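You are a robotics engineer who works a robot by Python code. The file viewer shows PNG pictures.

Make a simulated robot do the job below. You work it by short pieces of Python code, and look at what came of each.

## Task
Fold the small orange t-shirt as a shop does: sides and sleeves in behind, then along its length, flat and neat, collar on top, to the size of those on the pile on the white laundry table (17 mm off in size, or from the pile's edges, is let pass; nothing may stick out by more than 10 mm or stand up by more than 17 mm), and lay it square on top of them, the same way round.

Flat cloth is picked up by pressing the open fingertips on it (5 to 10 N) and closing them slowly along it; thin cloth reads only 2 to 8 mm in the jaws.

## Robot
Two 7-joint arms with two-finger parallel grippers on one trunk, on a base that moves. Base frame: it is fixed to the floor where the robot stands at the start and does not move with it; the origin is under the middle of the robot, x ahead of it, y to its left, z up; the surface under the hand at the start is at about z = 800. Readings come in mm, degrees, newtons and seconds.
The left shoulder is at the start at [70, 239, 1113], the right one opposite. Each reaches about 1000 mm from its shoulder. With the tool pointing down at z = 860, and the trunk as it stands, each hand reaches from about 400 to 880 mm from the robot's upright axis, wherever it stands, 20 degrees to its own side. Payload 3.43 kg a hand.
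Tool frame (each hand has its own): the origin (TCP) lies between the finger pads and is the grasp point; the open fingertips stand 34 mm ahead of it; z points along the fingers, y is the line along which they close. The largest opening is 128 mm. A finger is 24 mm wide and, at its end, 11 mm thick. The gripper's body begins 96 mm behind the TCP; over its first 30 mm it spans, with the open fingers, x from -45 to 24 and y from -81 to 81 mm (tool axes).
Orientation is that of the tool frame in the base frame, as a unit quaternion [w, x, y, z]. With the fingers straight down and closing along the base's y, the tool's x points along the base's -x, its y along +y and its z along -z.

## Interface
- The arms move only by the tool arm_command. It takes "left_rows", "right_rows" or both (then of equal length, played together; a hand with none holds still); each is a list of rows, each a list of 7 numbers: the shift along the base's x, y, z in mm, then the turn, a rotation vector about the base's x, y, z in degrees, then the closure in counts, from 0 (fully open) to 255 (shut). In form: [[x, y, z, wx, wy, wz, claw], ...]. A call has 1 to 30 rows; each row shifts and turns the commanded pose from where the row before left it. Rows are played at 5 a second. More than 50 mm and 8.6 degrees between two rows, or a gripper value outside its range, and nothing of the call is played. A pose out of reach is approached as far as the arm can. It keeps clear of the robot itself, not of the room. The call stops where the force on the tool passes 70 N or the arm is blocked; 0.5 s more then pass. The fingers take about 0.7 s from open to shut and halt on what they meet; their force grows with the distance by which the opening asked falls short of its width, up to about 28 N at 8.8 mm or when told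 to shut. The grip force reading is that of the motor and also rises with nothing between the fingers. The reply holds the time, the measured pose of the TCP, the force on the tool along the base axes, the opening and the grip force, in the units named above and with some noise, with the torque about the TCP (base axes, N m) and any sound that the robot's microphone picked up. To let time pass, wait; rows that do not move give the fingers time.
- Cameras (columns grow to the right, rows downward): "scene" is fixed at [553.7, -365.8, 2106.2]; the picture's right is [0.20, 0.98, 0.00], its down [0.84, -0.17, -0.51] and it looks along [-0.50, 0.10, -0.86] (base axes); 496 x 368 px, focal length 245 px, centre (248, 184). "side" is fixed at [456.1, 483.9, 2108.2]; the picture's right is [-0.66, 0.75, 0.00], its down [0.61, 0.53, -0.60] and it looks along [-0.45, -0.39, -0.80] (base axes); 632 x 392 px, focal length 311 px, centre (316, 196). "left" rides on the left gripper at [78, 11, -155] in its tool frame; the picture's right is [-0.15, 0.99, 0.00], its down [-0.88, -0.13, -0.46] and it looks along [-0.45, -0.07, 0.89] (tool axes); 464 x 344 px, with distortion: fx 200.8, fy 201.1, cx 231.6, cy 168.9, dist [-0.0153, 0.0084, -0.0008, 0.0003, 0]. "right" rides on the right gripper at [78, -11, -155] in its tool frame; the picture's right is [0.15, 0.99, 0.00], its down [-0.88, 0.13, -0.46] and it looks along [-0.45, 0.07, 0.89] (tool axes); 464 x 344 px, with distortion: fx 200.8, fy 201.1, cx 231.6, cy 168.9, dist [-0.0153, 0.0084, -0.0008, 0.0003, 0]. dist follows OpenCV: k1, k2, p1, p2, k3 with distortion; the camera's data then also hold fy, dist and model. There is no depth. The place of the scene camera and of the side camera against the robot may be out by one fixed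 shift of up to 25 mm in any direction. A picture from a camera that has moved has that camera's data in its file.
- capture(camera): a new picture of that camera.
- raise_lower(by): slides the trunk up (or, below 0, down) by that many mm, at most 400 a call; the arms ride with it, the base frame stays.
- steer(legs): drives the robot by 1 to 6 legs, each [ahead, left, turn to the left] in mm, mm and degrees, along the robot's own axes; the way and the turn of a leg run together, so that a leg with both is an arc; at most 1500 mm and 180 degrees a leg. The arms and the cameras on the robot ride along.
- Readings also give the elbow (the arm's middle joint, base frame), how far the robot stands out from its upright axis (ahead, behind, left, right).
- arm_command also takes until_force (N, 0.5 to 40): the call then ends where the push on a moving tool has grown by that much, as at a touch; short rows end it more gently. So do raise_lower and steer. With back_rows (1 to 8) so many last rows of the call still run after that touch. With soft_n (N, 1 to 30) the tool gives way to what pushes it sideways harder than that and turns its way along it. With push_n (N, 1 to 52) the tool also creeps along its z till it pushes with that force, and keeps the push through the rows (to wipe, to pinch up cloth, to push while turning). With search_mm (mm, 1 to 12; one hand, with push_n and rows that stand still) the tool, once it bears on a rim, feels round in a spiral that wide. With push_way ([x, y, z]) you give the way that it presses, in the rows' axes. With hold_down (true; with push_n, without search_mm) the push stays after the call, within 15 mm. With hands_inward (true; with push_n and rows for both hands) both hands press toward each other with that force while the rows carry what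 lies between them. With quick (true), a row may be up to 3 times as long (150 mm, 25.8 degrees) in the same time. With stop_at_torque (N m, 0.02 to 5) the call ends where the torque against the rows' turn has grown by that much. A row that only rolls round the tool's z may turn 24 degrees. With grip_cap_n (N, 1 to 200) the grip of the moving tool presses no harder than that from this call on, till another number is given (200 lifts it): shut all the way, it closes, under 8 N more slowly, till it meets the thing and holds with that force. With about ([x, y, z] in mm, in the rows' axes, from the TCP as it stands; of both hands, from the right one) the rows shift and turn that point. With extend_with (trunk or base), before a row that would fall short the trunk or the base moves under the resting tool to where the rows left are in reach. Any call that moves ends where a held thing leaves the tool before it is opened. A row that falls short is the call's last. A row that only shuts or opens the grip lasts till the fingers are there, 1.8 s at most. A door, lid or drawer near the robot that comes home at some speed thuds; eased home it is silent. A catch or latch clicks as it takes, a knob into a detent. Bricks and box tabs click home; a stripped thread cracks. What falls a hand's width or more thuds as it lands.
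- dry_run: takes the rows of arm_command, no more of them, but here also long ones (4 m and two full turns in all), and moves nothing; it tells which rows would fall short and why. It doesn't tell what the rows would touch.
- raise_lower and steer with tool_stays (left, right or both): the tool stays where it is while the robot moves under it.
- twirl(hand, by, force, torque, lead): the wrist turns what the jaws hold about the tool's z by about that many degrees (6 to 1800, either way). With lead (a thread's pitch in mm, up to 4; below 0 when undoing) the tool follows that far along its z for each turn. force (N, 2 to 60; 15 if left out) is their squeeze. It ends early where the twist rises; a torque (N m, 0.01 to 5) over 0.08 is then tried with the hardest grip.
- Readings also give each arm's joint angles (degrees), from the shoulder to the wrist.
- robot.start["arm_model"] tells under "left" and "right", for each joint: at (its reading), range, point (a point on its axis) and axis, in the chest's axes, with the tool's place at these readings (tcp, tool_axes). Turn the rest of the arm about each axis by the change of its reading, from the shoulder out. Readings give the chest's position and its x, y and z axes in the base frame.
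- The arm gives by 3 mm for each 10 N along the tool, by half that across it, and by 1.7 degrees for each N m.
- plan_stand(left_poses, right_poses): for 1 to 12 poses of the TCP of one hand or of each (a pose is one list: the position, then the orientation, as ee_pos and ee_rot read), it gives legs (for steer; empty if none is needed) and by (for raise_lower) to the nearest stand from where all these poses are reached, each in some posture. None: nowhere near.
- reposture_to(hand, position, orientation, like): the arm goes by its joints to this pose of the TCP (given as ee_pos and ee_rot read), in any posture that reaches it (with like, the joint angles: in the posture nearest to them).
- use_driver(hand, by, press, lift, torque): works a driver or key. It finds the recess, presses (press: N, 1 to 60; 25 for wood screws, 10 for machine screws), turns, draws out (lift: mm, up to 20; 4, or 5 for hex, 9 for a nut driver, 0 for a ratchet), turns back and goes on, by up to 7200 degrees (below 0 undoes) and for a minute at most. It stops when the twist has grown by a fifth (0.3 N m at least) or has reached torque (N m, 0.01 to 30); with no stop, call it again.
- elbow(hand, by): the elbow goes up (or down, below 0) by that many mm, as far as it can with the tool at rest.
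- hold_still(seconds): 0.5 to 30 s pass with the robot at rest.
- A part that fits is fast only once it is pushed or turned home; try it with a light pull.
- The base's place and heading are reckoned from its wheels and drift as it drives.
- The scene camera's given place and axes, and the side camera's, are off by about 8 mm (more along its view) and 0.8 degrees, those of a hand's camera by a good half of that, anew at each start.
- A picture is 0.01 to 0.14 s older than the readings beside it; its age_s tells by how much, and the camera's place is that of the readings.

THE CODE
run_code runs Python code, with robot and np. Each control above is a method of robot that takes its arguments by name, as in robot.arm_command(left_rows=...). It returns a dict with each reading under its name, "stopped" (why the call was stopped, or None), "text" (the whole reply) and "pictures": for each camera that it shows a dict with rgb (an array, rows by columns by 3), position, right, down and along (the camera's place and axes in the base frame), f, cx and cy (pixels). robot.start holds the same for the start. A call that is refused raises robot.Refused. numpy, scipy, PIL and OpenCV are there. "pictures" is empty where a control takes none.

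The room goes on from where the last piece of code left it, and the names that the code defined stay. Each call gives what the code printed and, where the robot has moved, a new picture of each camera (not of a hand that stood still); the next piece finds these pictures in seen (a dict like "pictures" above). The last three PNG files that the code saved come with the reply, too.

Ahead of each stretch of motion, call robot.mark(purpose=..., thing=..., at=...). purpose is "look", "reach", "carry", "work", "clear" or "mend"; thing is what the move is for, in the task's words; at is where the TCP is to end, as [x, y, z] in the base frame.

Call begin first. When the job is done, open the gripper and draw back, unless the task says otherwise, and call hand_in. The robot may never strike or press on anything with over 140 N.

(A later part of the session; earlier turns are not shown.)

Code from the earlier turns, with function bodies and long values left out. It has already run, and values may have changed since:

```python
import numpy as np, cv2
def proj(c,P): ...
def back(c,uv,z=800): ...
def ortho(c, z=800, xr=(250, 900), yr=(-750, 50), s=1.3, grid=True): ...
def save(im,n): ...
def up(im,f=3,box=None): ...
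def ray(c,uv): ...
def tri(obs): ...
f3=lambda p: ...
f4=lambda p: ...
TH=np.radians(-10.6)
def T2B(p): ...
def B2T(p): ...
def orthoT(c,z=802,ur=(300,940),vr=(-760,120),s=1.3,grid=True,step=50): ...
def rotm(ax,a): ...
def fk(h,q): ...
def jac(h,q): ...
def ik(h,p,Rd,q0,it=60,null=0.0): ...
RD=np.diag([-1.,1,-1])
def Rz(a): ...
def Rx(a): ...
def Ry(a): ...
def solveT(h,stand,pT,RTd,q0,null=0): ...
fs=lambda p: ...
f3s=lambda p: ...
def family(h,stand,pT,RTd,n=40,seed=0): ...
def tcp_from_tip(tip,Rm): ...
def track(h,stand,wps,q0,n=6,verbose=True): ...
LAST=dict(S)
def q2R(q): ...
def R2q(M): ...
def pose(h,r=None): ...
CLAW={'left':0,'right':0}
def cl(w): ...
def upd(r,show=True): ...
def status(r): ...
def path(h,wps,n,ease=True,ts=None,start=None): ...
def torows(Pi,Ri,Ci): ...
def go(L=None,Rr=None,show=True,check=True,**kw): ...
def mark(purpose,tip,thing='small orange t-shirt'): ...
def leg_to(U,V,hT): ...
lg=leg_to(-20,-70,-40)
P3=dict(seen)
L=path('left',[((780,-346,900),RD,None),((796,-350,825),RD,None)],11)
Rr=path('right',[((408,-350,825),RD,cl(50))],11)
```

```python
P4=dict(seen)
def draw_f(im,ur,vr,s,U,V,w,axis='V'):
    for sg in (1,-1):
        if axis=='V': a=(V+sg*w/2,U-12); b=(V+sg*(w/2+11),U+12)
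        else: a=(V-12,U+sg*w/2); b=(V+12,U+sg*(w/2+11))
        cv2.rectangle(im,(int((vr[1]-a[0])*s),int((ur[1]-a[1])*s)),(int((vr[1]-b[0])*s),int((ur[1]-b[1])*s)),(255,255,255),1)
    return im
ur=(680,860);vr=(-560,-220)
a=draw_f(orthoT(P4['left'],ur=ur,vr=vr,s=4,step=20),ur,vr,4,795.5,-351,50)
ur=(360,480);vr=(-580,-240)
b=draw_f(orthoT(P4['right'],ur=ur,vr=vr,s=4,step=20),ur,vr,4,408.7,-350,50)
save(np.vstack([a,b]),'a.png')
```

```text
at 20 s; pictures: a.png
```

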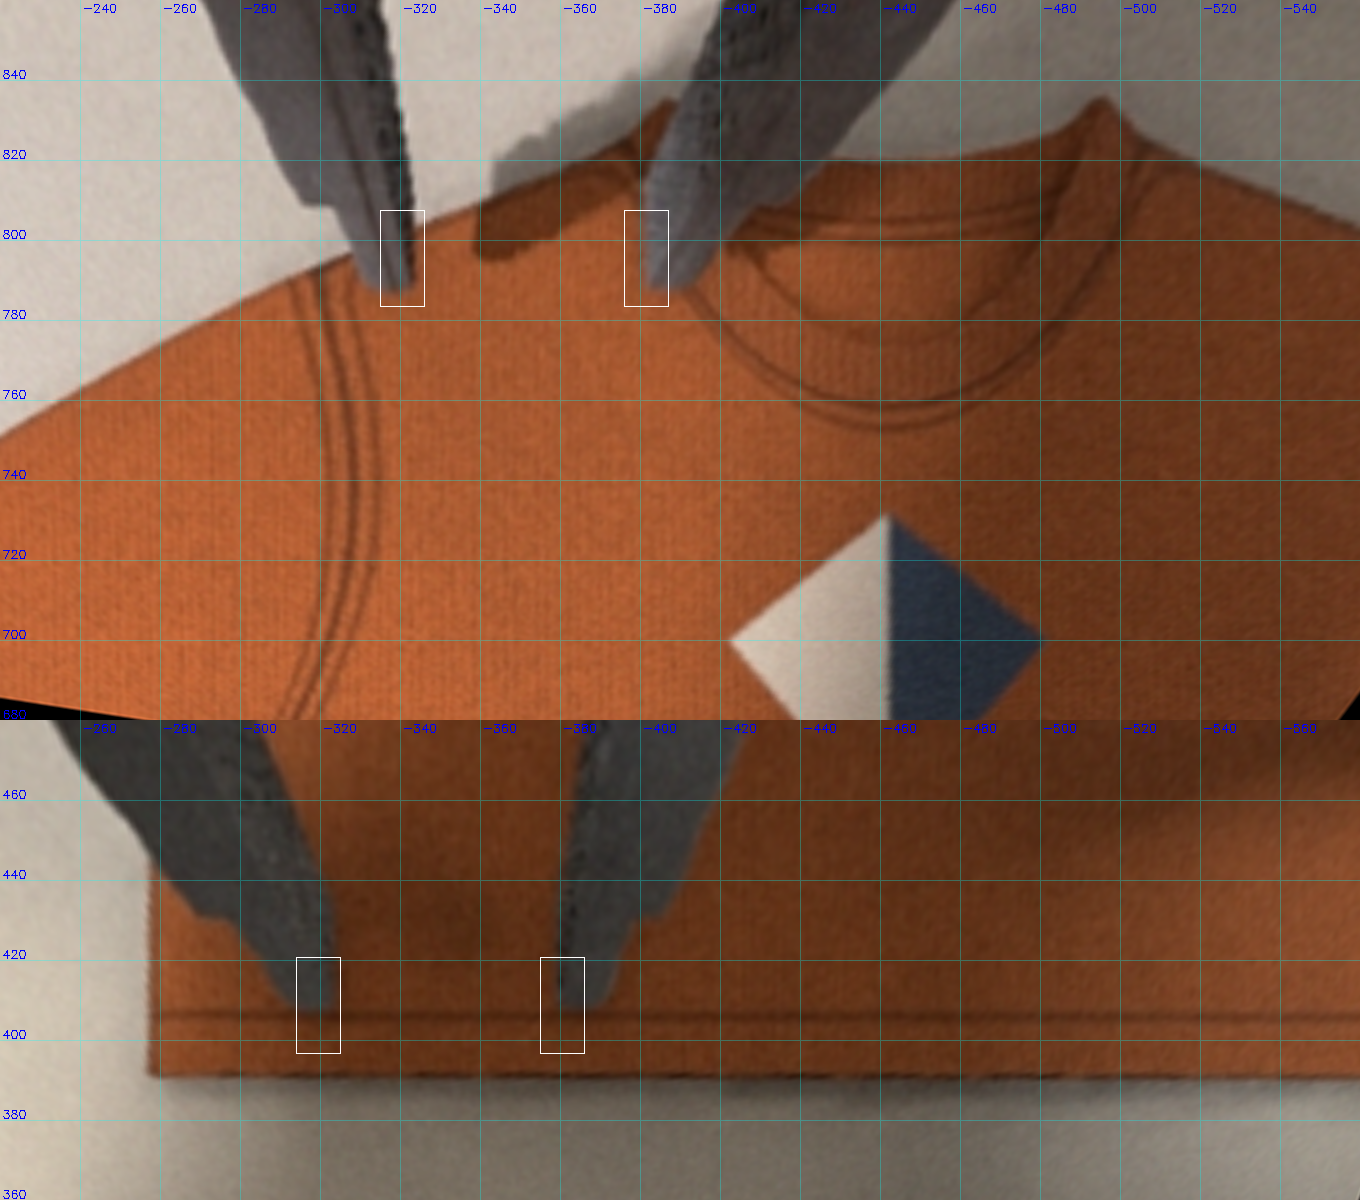

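```python
mark('reach',(792,-351,802))
L=path('left',[((792,-351,808),RD,None),((792,-351,797),RD,None)],7,ease=False)
Rr=path('right',[((408,-351,808),RD,None),((408,-351,797),RD,None)],7,ease=False)
r=go(L,Rr,until_force=4)
```

```text
t 22.4 stopped: stopped in row 7 (left hand): the force on the tool changed by as much as was asked; the commanded pose now lies on the row's line, as far along as the tool got | base [-35.3, -63.1, -50.9] chest z 1173.0
  l tip [ 791.8 -351.4  803.7] rot [-0.1  0.2  0.3] F [0.6 0.  1.6] w 50.0 gf 0.1 elb [ 587.  -87. 1152.] q [88, 24, -109, 43, -77, 76, -122]
  r tip [ 407.5 -351.1  802.9] rot [0. 0. 0.] F [-0.1 -0.6  2.3] w 50.2 gf 0.2 elb [ 186. -595. 1156.] q [89, 7, -104, 101, -94, 77, -126]
   ["left joints allow a turn about the tool's z of: [50.0, -300.0]", "right joints allow a turn about the tool's z of: [300.0, -40.0]", "stopped in row 7 (left hand): the force on the tool changed by as much as was asked; the commanded pose now lies on the row's line, as far along as the tool got"]
at 22 s; pictures: scene, right, left, side
```

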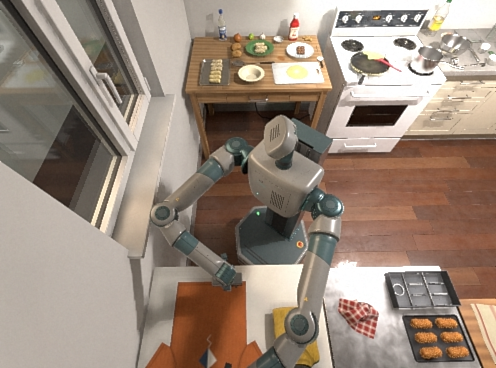

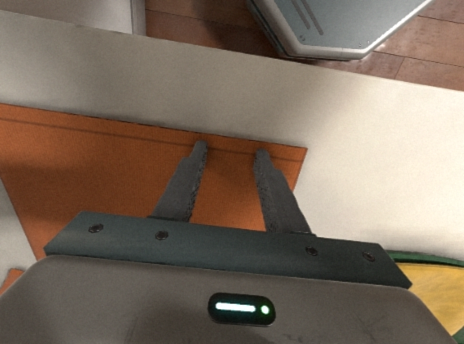

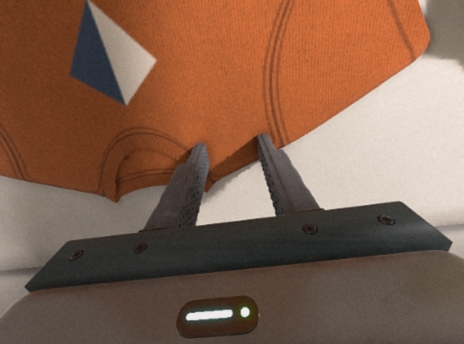

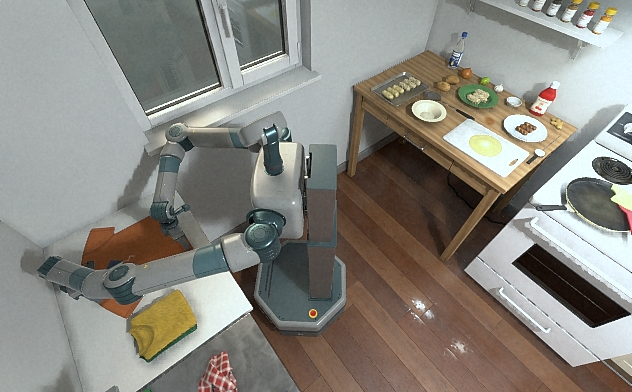

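```python
mark('work',(792,-351,802))
def pinch_rows(w0,step=5):
    ws=[w0]*3+list(np.arange(w0-step,12,-step))+[7,0,0]
    return [[0,0,0,0,0,0,int(round(cl(w)))] for w in ws]
rows=pinch_rows(50)
r=go(rows,rows,check=False,push_n=7)
```

```text
t 30.1 stopped: None | base [-35.3, -63.1, -50.9] chest z 1173.2
  l tip [ 791.3 -351.4  803.3] rot [0.2 0.2 0.3] F [ 0.3 -0.7  6.9] w 4.1 gf 23.4 elb [ 586.  -90. 1151.] q [88, 24, -108, 42, -77, 76, -122]
  r tip [ 407.7 -351.2  802.3] rot [ 0.  -0.1  0. ] F [-0.5 -0.8  7.2] w 7.3 gf 3.9 elb [ 185. -594. 1155.] q [88, 7, -104, 101, -94, 77, -126]
   ["left joints allow a turn about the tool's z of: [50.0, -300.0]", "right joints allow a turn about the tool's z of: [300.0, -40.0]"]
at 30 s; pictures: scene, right, left, side
```

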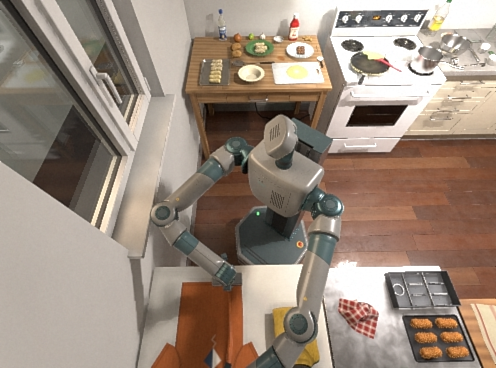

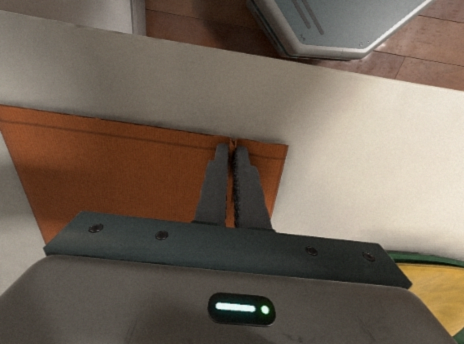

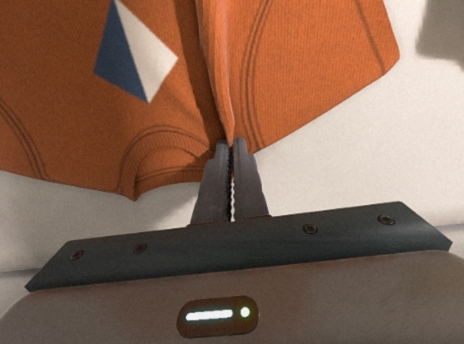

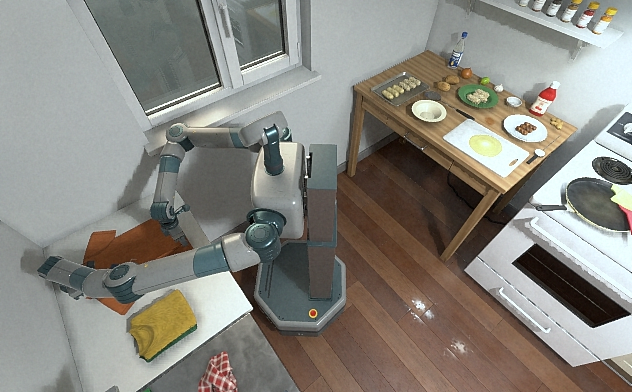

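```python
upd(robot.hold_still(seconds=0.5))
def cap(*names):
    return {n:robot.capture(camera=n)['pictures'][n] for n in names}
P5=cap('left','right','scene','side')
save(np.hstack([up(P5['left']['rgb'],4,(150,0,320,200)),up(P5['right']['rgb'],4,(150,60,320,260))]),'a.png')
save(np.hstack([orthoT(P5['scene'],ur=(340,900),vr=(-740,-140),s=1.2),orthoT(P5['side'],ur=(340,900),vr=(-740,-140),s=1.2)]),'b.png')
```

```text
t 30.6 stopped: None | base [-35.3, -63.1, -50.9] chest z 1173.2
  l tip [ 791.4 -351.4  803.2] rot [0.1 0.1 0.3] F [ 0.1 -0.7  8.5] w 4.1 gf 22.3 elb [ 586.  -90. 1151.] q [88, 24, -108, 42, -77, 76, -122]
  r tip [ 407.7 -351.2  802.3] rot [ 0.  -0.1  0. ] F [-0.2 -0.9  7. ] w 7.3 gf 3.7 elb [ 185. -594. 1155.] q [88, 7, -104, 101, -94, 77, -126]
at 31 s; pictures: scene, side, a.png, b.png
```

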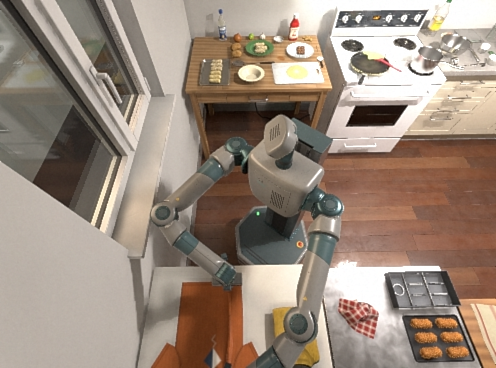

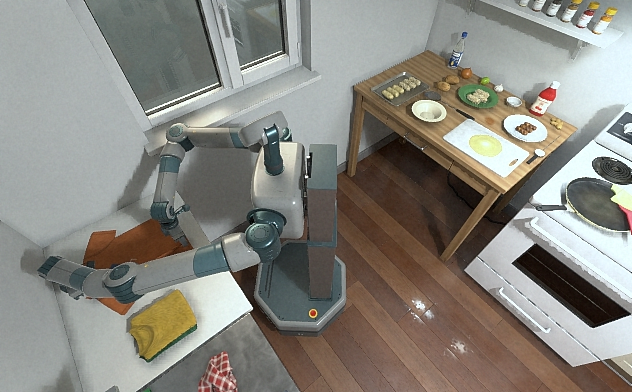

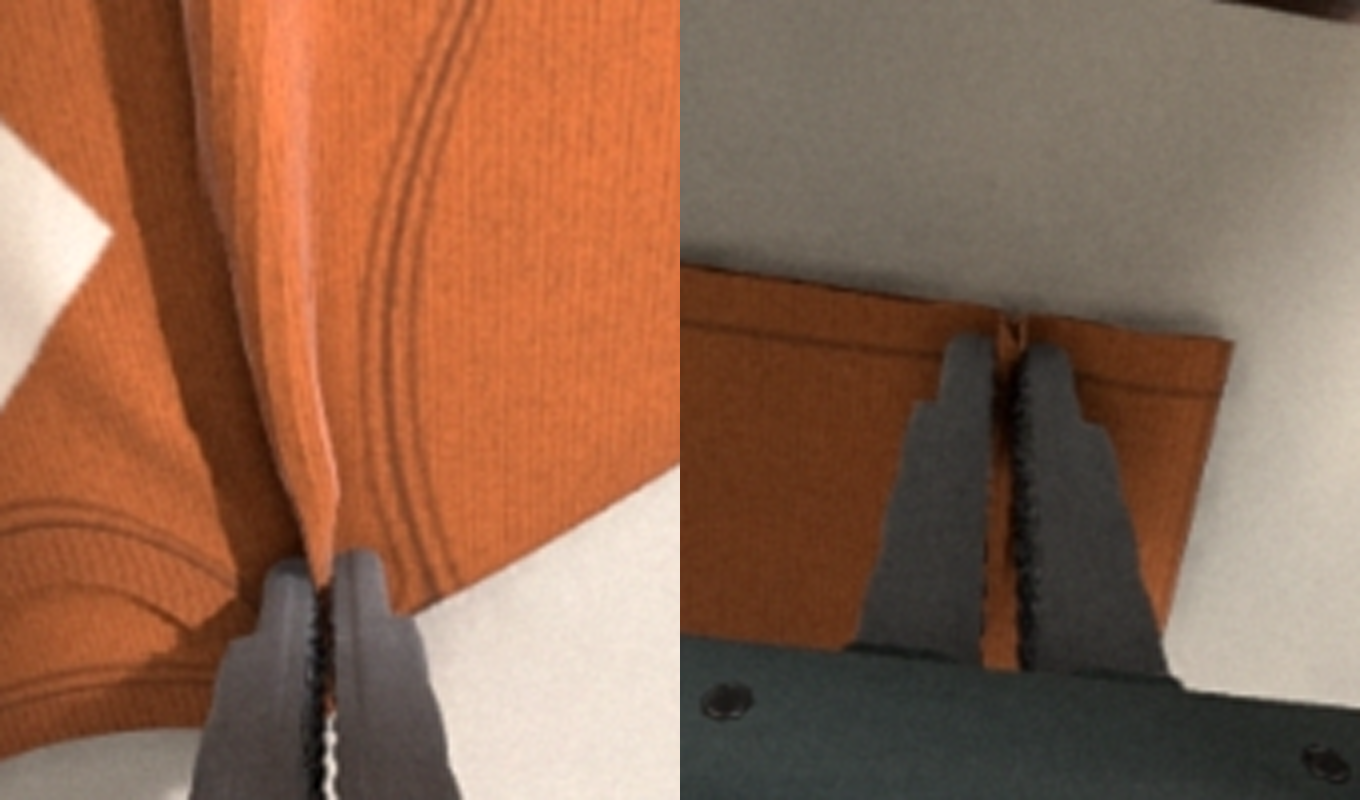

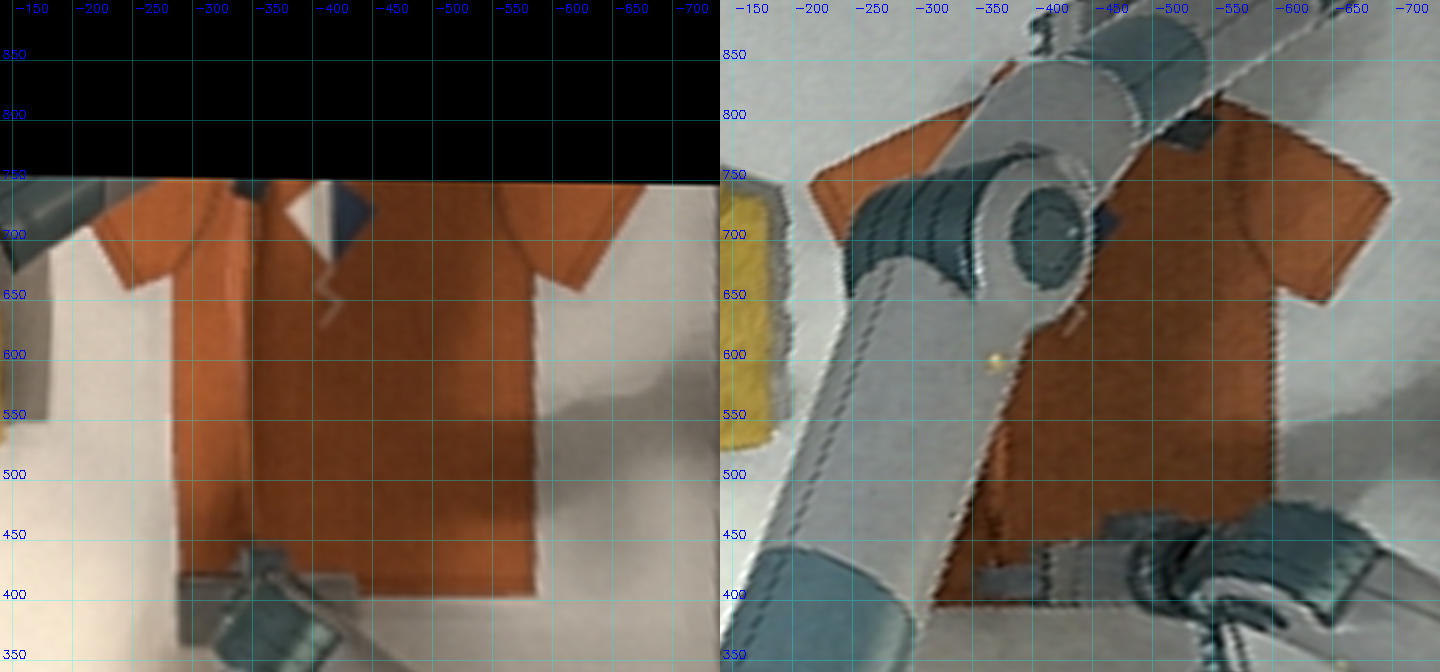

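```python
mark('work',(790,-351,900))
rows=[[0,0,0,0,0,0,255]]*2
r=go(rows,rows,check=False)
```

```text
t 31.1 stopped: None | base [-35.3, -63.1, -50.9] chest z 1173.2
  l tip [ 791.4 -351.4  803.2] rot [0.1 0.1 0.3] F [ 0.2 -0.7  8.2] w 4.1 gf 23.3 elb [ 586.  -90. 1151.] q [88, 24, -108, 42, -77, 76, -122]
  r tip [ 407.7 -351.2  802.3] rot [ 0.  -0.1  0. ] F [-0.2 -0.6  7.3] w 7.3 gf 3.9 elb [ 185. -594. 1155.] q [88, 7, -104, 101, -94, 77, -126]
   ["left joints allow a turn about the tool's z of: [50.0, -300.0]", "right joints allow a turn about the tool's z of: [300.0, -40.0]"]
at 31 s; pictures: scene, side
```

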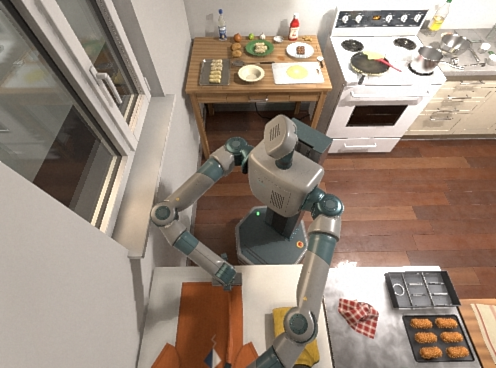

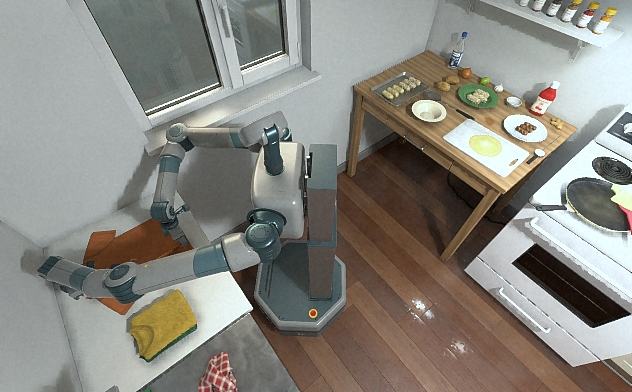

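```python
r=go(None,[[0,0,0,0,0,0,255]]*3,check=False,grip_cap_n=24)
print(r['text'])
```

```text
t 31.8 stopped: None | base [-35.3, -63.1, -50.9] chest z 1173.2
  l tip [ 791.3 -351.4  803.2] rot [0.2 0.2 0.3] F [ 0.2 -0.4  8.9] w 4.1 gf 23.7 elb [ 586.  -90. 1151.] q [88, 24, -108, 42, -77, 76, -122]
  r tip [ 407.8 -351.4  802.4] rot [-0.1 -0.1 -0.1] F [ 0.3 -0.9  5. ] w 3.5 gf 28.1 elb [ 185. -594. 1155.] q [89, 7, -104, 101, -94, 77, -126]
   ["right joints allow a turn about the tool's z of: [300.0, -40.0]"]
t: 31.8
left_ee_pos: [713.3, -491.1, 837.2]
left_ee_rot: [-0.002, 0.09, 0.996, 0.002]
left_wrist_force: [0.1, -0.4, 8.9]
left_mean force: [0.0, -0.64, 8.53]
left_moment: [-0.16, 0.0, 0.0]
left_grip_width: 4.1
left_grasp_force: 23.7
left_joint angles: [88.2, 23.6, -108.5, 42.1, -76.7, 76.1, -122.0]
left_elbow: [560.0, -196.0, 1151.0]
right_ee_pos: [336.1, -420.3, 836.4]
right_ee_rot: [0.001, 0.093, 0.996, -0.001]
right_wrist_force: [0.1, -0.9, 5.0]
right_mean force: [-0.22, -0.77, 5.88]
right_moment: [0.09, 0.03, -0.02]
right_grip_width: 3.5
right_grasp_force: 28.1
right_joint angles: [88.6, 7.2, -103.7, 101.1, -94.5, 76.6, -125.8]
right_elbow: [73.0, -618.0, 1155.0]
right joints allow a turn about the tool's z of: [300.0, -40.0]
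trunk travel left (down, up): [-654.0, 286.0]
robot x, y, heading: [-35.3, -63.1, -50.9]
stands out: [860.0, 300.0, 460.0, 330.0]
chest position: [-32.5, -69.1, 1173.2]
chest axes: [[0.6268, -0.7792, -0.0038], [0.7792, 0.6268, -0.0005], [0.0028, -0.0027, 1.0]]
at 32 s; pictures: scene, right, side
```

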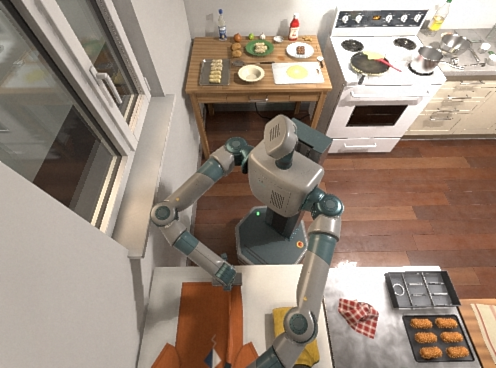

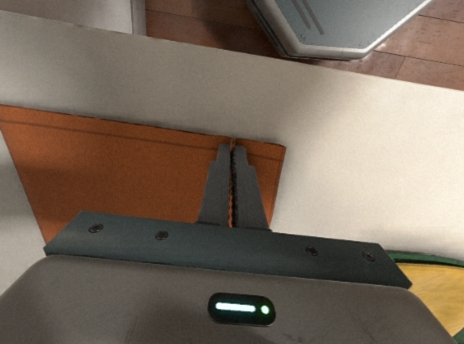

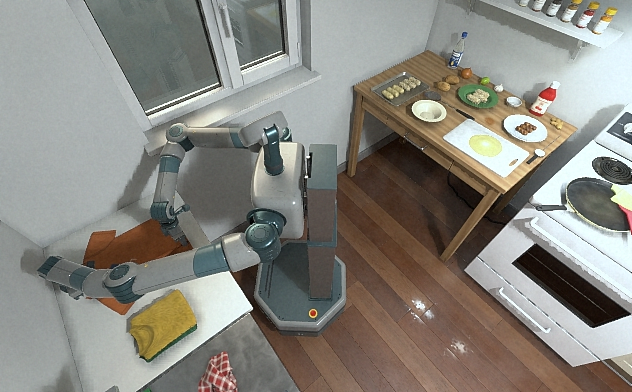

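```python
CLAW['left']=CLAW['right']=255
mark('work',(782,-335,995))
L=path('left',[((791,-350,850),RD,None),((782,-335,995),Rx(-6)@RD,None)],11)
Rr=path('right',[((406,-350,850),RD,None),((395,-335,995),Rx(-6)@RD,None)],11)
r=go(L,Rr)
```

```text
t 34.6 stopped: None | base [-35.3, -63.1, -50.9] chest z 1173.4
  l tip [ 781.6 -334.3  991. ] rot [-5.7  0.2 -0.1] F [-0.7  0.4 -0.9] w 3.8 gf 23.0 elb [ 600.  -16. 1253.] q [103, 33, -104, 58, -75, 85, -116]
  r tip [ 395.1 -335.   992.4] rot [-5.7  0.2  0.1] F [ 0.3 -0.7  0.1] w 3.5 gf 27.9 elb [ 185. -574. 1287.] q [106, 5, -93, 105, -79, 90, -122]
   ["left joints allow a turn about the tool's z of: [50.0, -300.0]", "right joints allow a turn about the tool's z of: [330.0, -50.0]"]
at 35 s; pictures: scene, right, left, side
```

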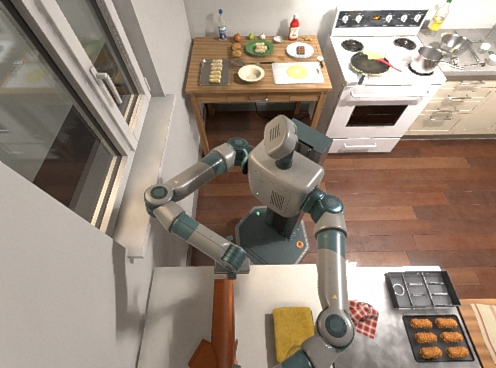

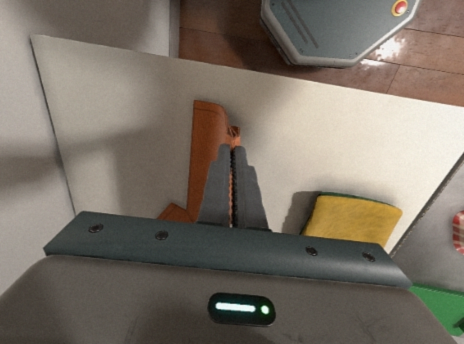

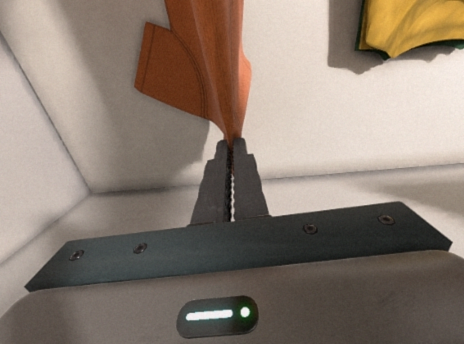

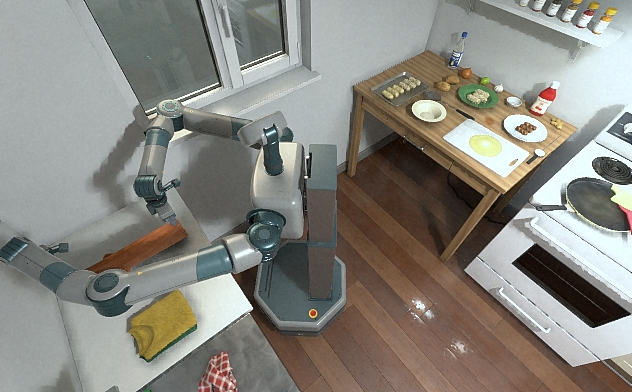

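```python
P6=dict(seen)
save(np.hstack([up(P6['left']['rgb'],5,(120,0,280,180)),up(P6['right']['rgb'],5,(140,70,280,250))]),'a.png')
save(np.hstack([up(P6['scene']['rgb'],7,(170,258,270,368)),up(P6['side']['rgb'],7,(70,195,200,305))]),'b.png')
```

```text
at 35 s; pictures: a.png, b.png
```

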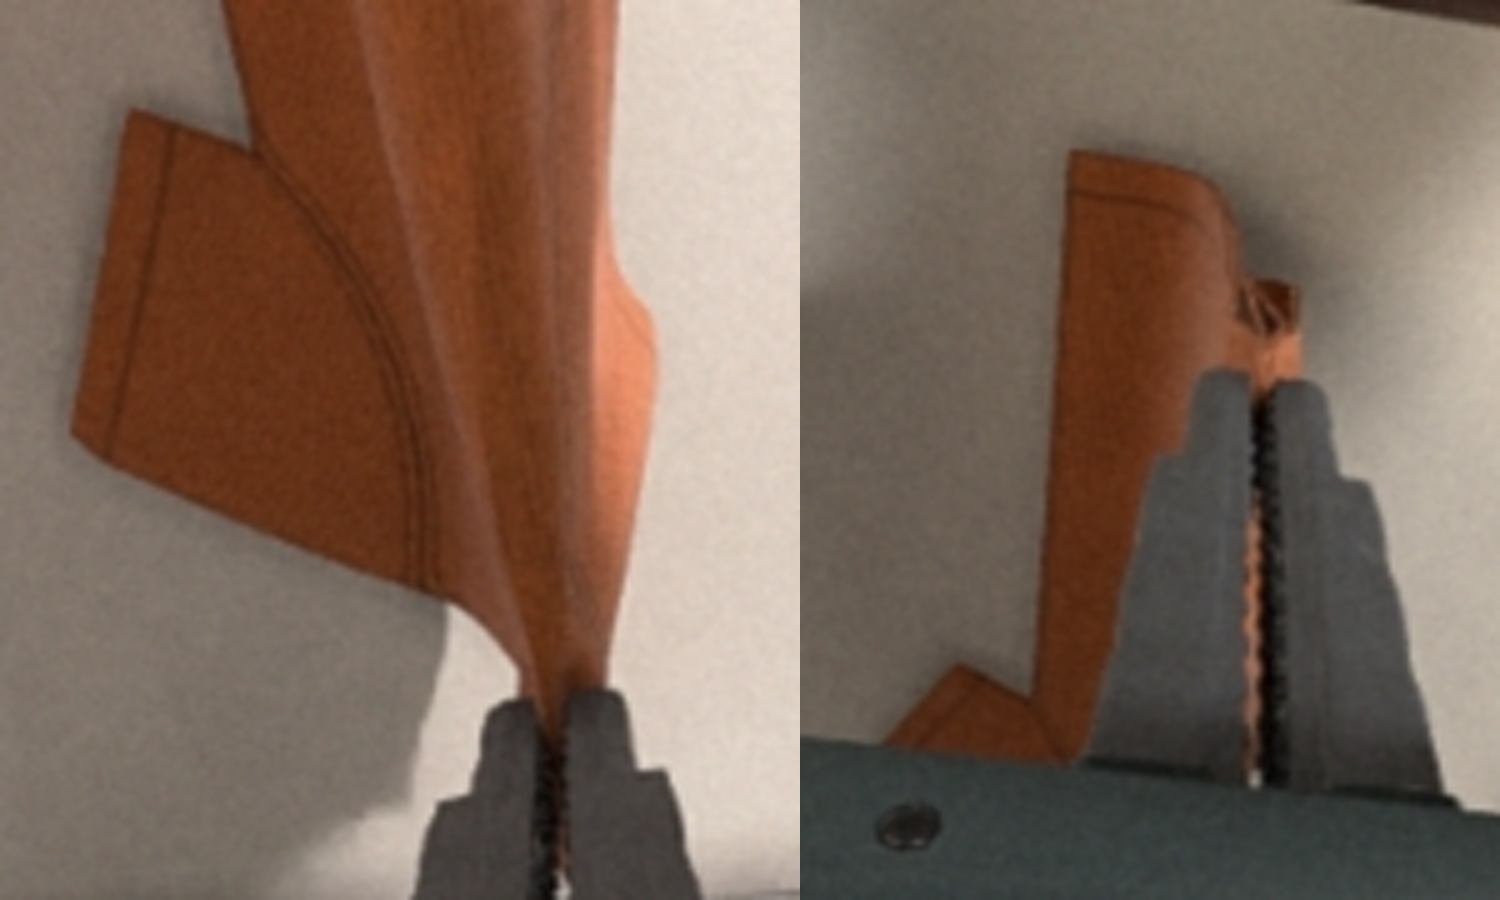

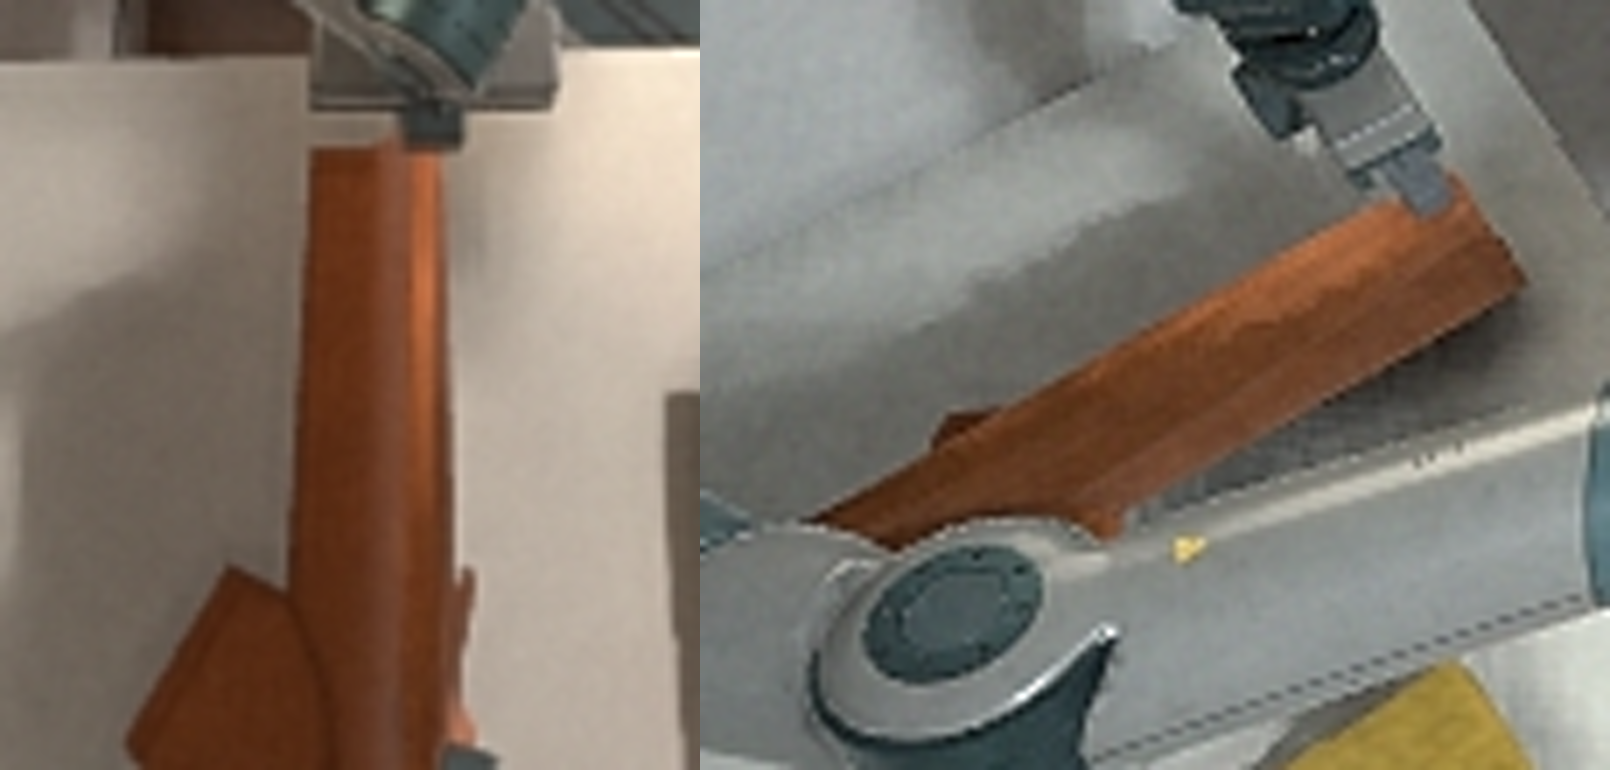

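```python
mark('work',(774,-275,1160))
L=path('left',[((775,-275,1162),Rx(-15)@RD,None)],10)
Rr=path('right',[((386,-275,1162),Rx(-15)@RD,None)],10)
r=go(L,Rr)
P7=dict(seen)
```

```text
t 37.4 stopped: None | base [-35.3, -63.1, -50.9] chest z 1173.4
  l tip [ 775.3 -275.1 1162.4] rot [-15.4  -0.2  -0.2] F [-2.  -0.3 -0.6] w 3.8 gf 22.6 elb [ 589.   65. 1322.] q [117, 42, -99, 63, -70, 93, -117]
  r tip [ 385.9 -274.7 1162.4] rot [-15.2   0.3   0.1] F [ 1.6 -0.4 -0.4] w 3.5 gf 28.0 elb [ 179. -474. 1420.] q [125, -4, -87, 94, -63, 101, -123]
   ["left joints allow a turn about the tool's z of: [50.0, -300.0]", "right joints allow a turn about the tool's z of: [230.0, -50.0]"]
at 37 s; pictures: scene, right, left, side
```

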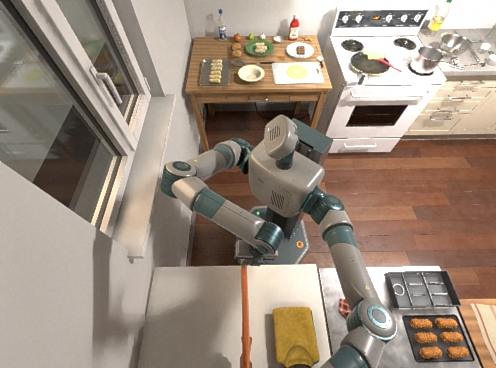

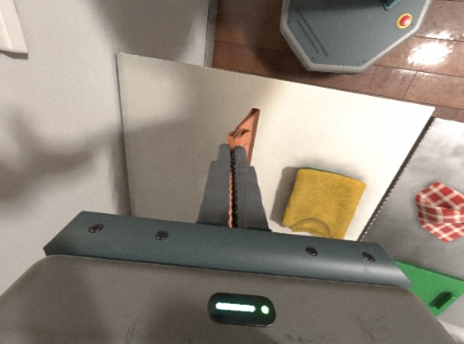

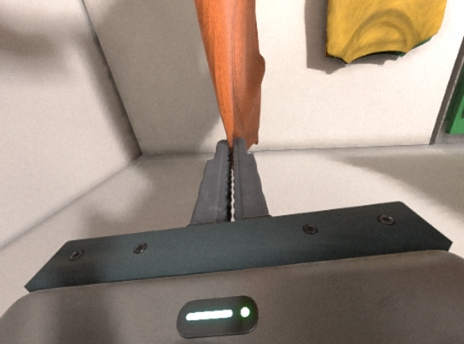

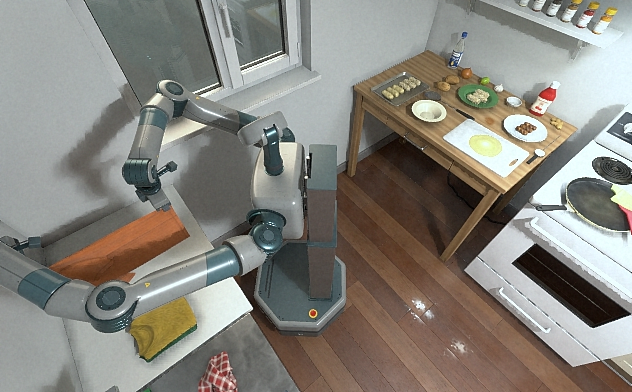

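```python
save(np.hstack([up(P7['left']['rgb'],5,(150,0,310,180)),up(P7['right']['rgb'],5,(170,70,310,250))]),'a.png')
save(np.hstack([up(P7['scene']['rgb'],7,(200,258,300,368)),up(P7['side']['rgb'],7,(40,195,200,305))]),'b.png')
for n in ('left','scene','side'):
    print(n,[proj(P7[n],T2B([U,-275,z]))[0].round() for U,z in ((705,802),(705,830),(705,1000))])
```

```text
left [array([272.,  60.]), array([273.,  60.]), array([292.,  58.])]
scene [array([244., 354.]), array([244., 355.]), array([244., 359.])]
side [array([129., 297.]), array([126., 294.]), array([103., 279.])]
at 37 s; pictures: a.png, b.png
```

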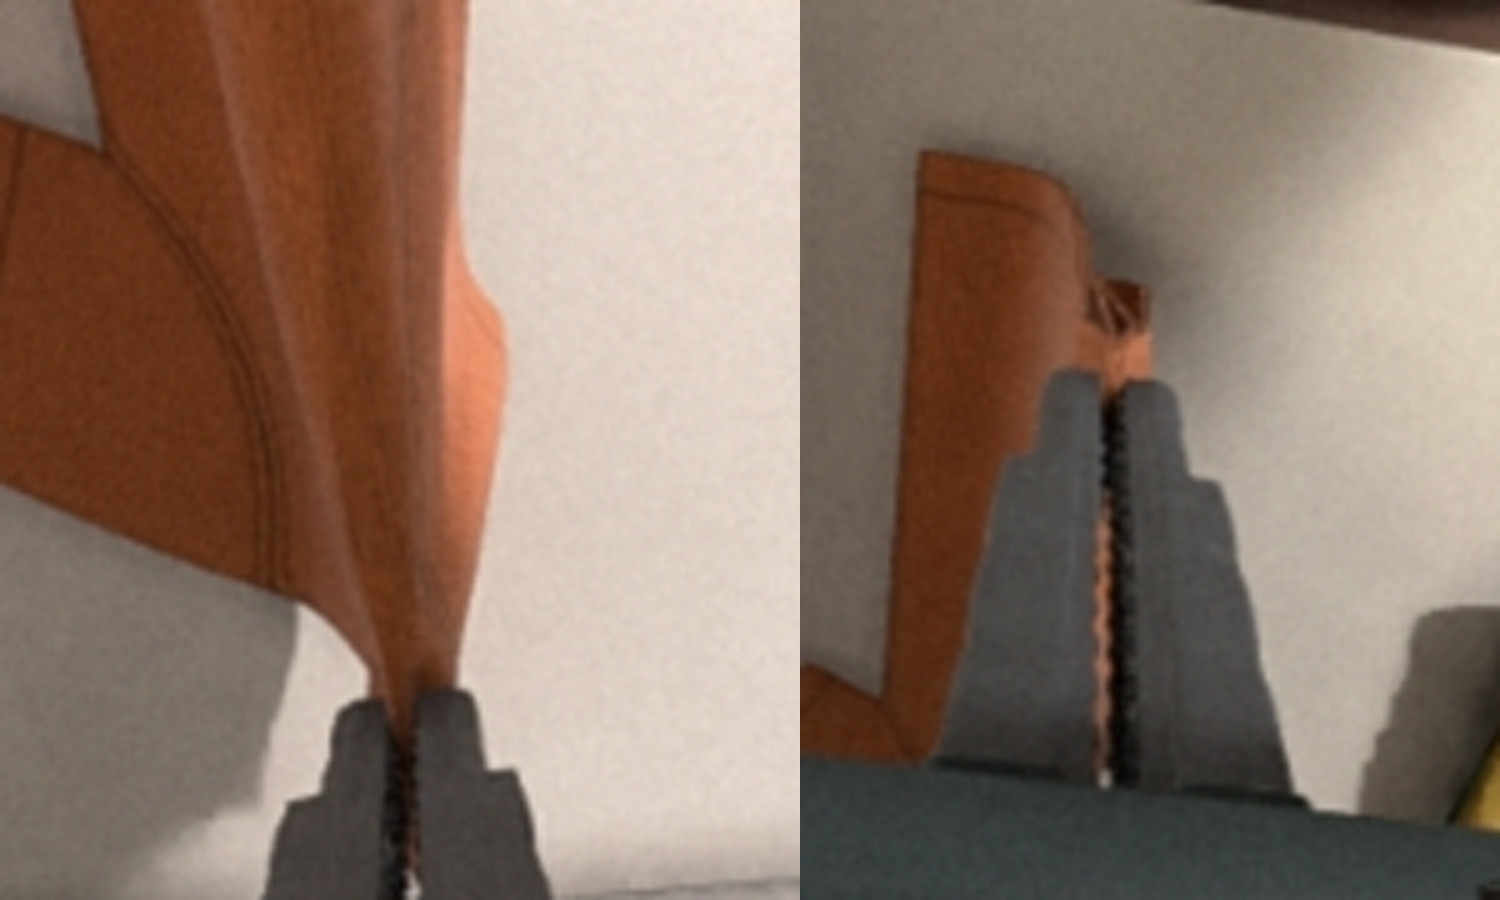

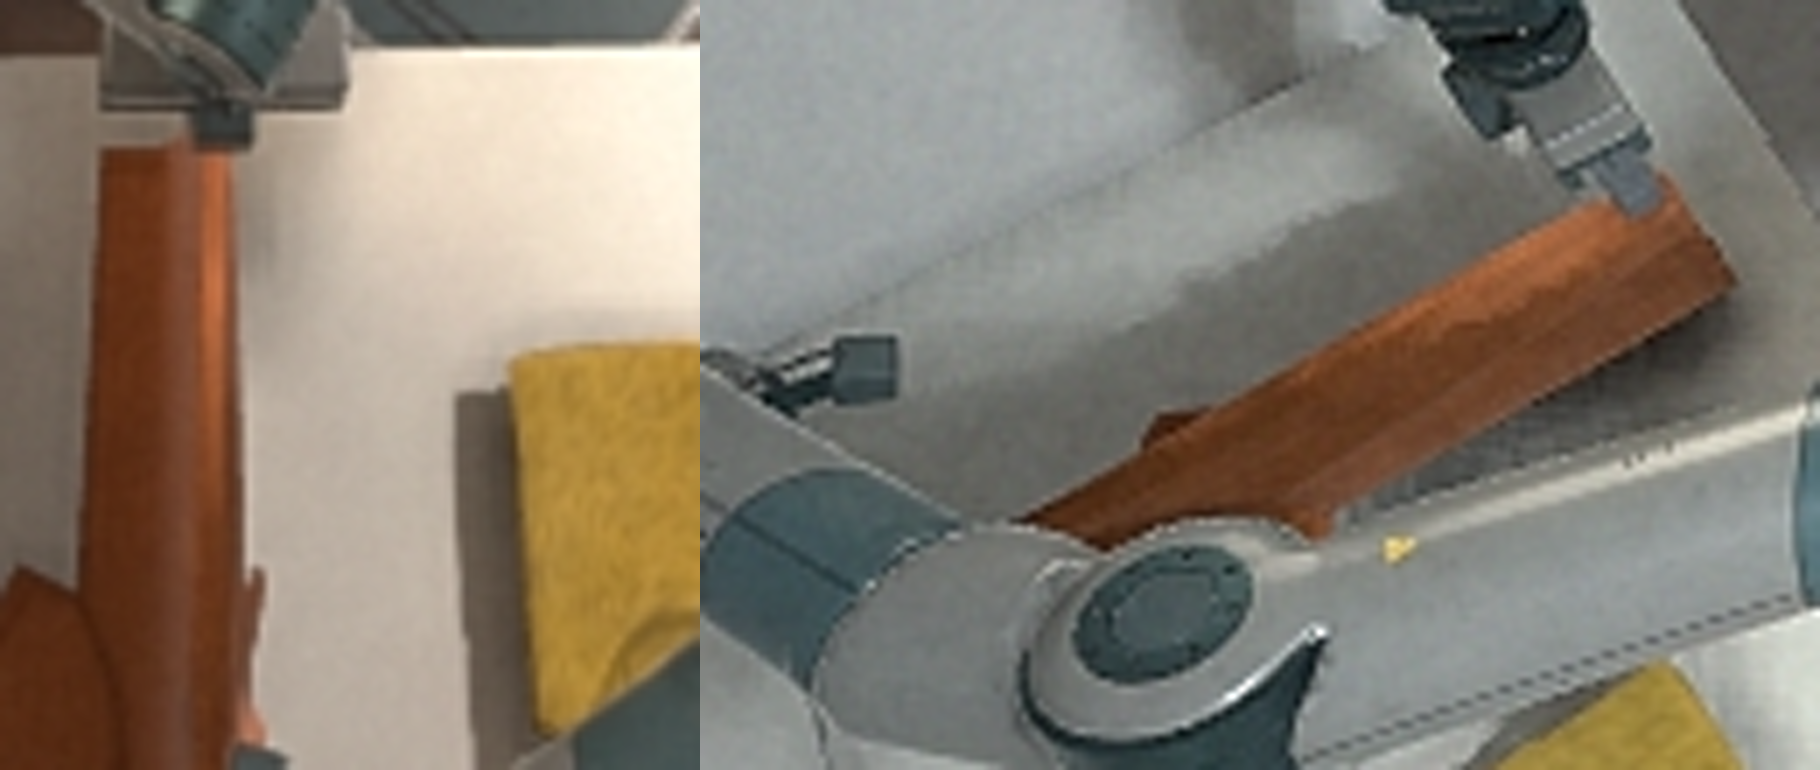

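```python
P7=cap('left','right','scene','side')
save(np.hstack([up(P7['left']['rgb'],5,(150,0,310,180)),up(P7['right']['rgb'],5,(170,70,310,250))]),'a.png')
save(np.hstack([up(P7['scene']['rgb'],7,(200,258,300,368)),up(P7['side']['rgb'],7,(40,195,200,305))]),'b.png')
```

```text
at 38 s; pictures: a.png, b.png
```

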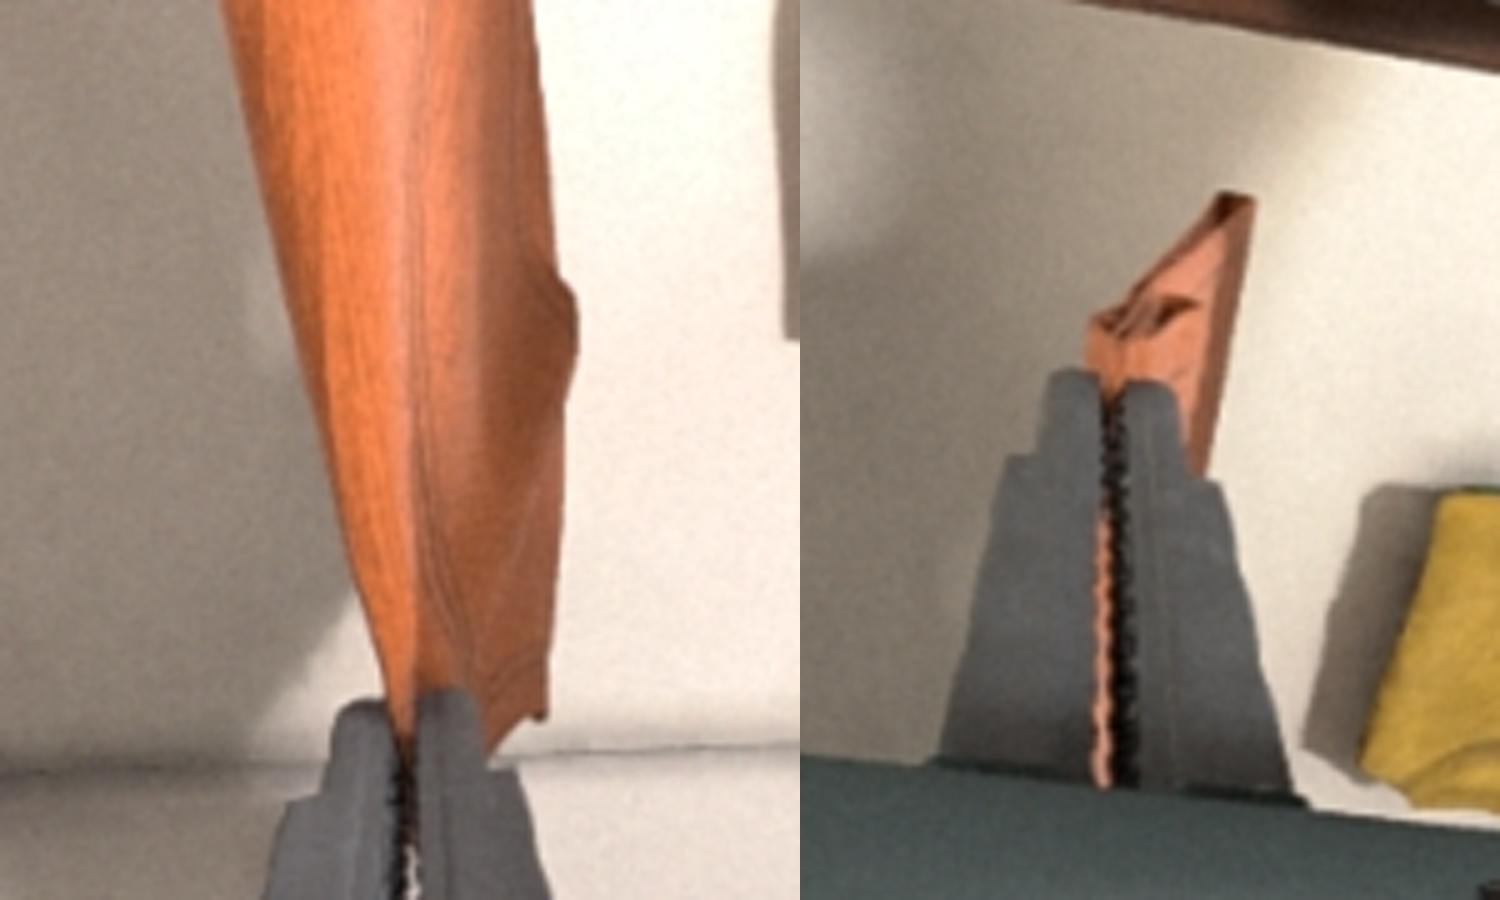

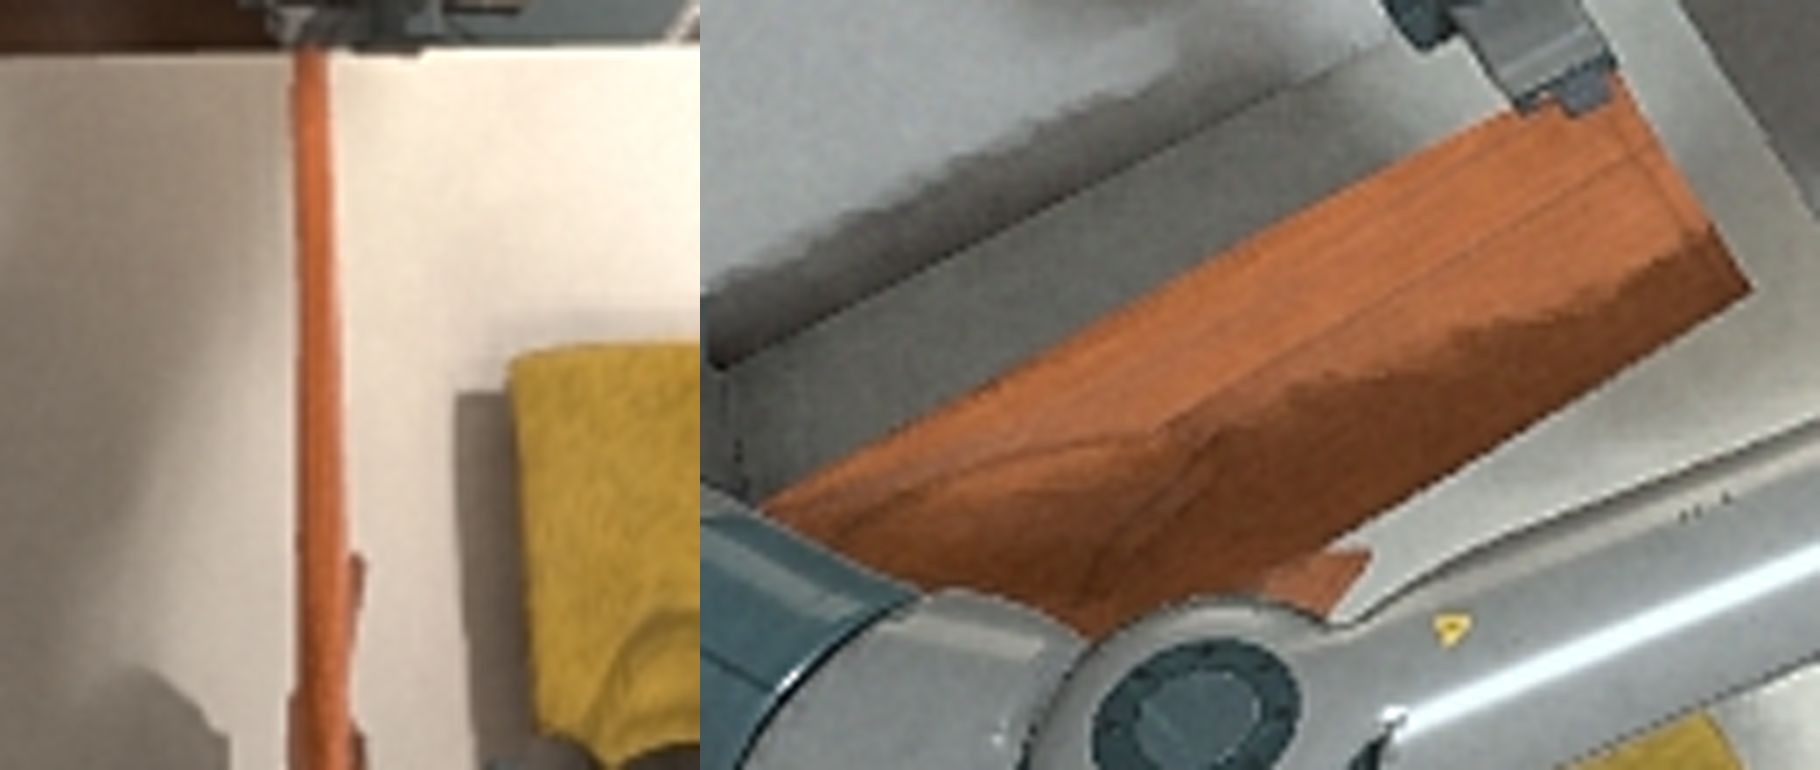

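```python
mark('work',(775,-525,963))
def both(wps,n,UL=775,UR=386,**k):
    L=path('left',[((UL,V,z),Rx(a)@RD,None) for V,z,a in wps],n,**k)
    Rr=path('right',[((UR,V,z),Rx(a)@RD,None) for V,z,a in wps],n,**k)
    return L,Rr
L,Rr=both([(-345,1115,-17),(-525,963,-25)],22)
r=go(L,Rr)
P8=cap('left','right','scene','side')
save(np.hstack([up(P8['left']['rgb'],4,(150,0,400,220)),up(P8['right']['rgb'],4,(170,40,370,260))]),'a.png')
save(np.hstack([up(P8['scene']['rgb'],7,(170,258,270,368)),up(P8['side']['rgb'],7,(40,195,200,305))]),'b.png')
```

```text
t 43.9 stopped: None | base [-35.3, -63.1, -50.9] chest z 1172.4
  l tip [ 776.1 -524.6  962.7] rot [-24.7  -0.1   0. ] F [-3.   0.6  0.5] w 3.8 gf 23.1 elb [ 561. -143. 1203.] q [94, 16, -96, 33, -70, 70, -125]
  r tip [ 385.9 -525.6  962.9] rot [-25.   -0.5   0.1] F [ 2.2 -1.2 -0.3] w 3.5 gf 27.9 elb [ 130. -619. 1302.] q [109, 14, -108, 106, -93, 91, -132]
   ["left joints allow a turn about the tool's z of: [40.0, -300.0]", "right joints allow a turn about the tool's z of: [300.0, -40.0]"]
at 44 s; pictures: scene, right, left, side, a.png, b.png
```

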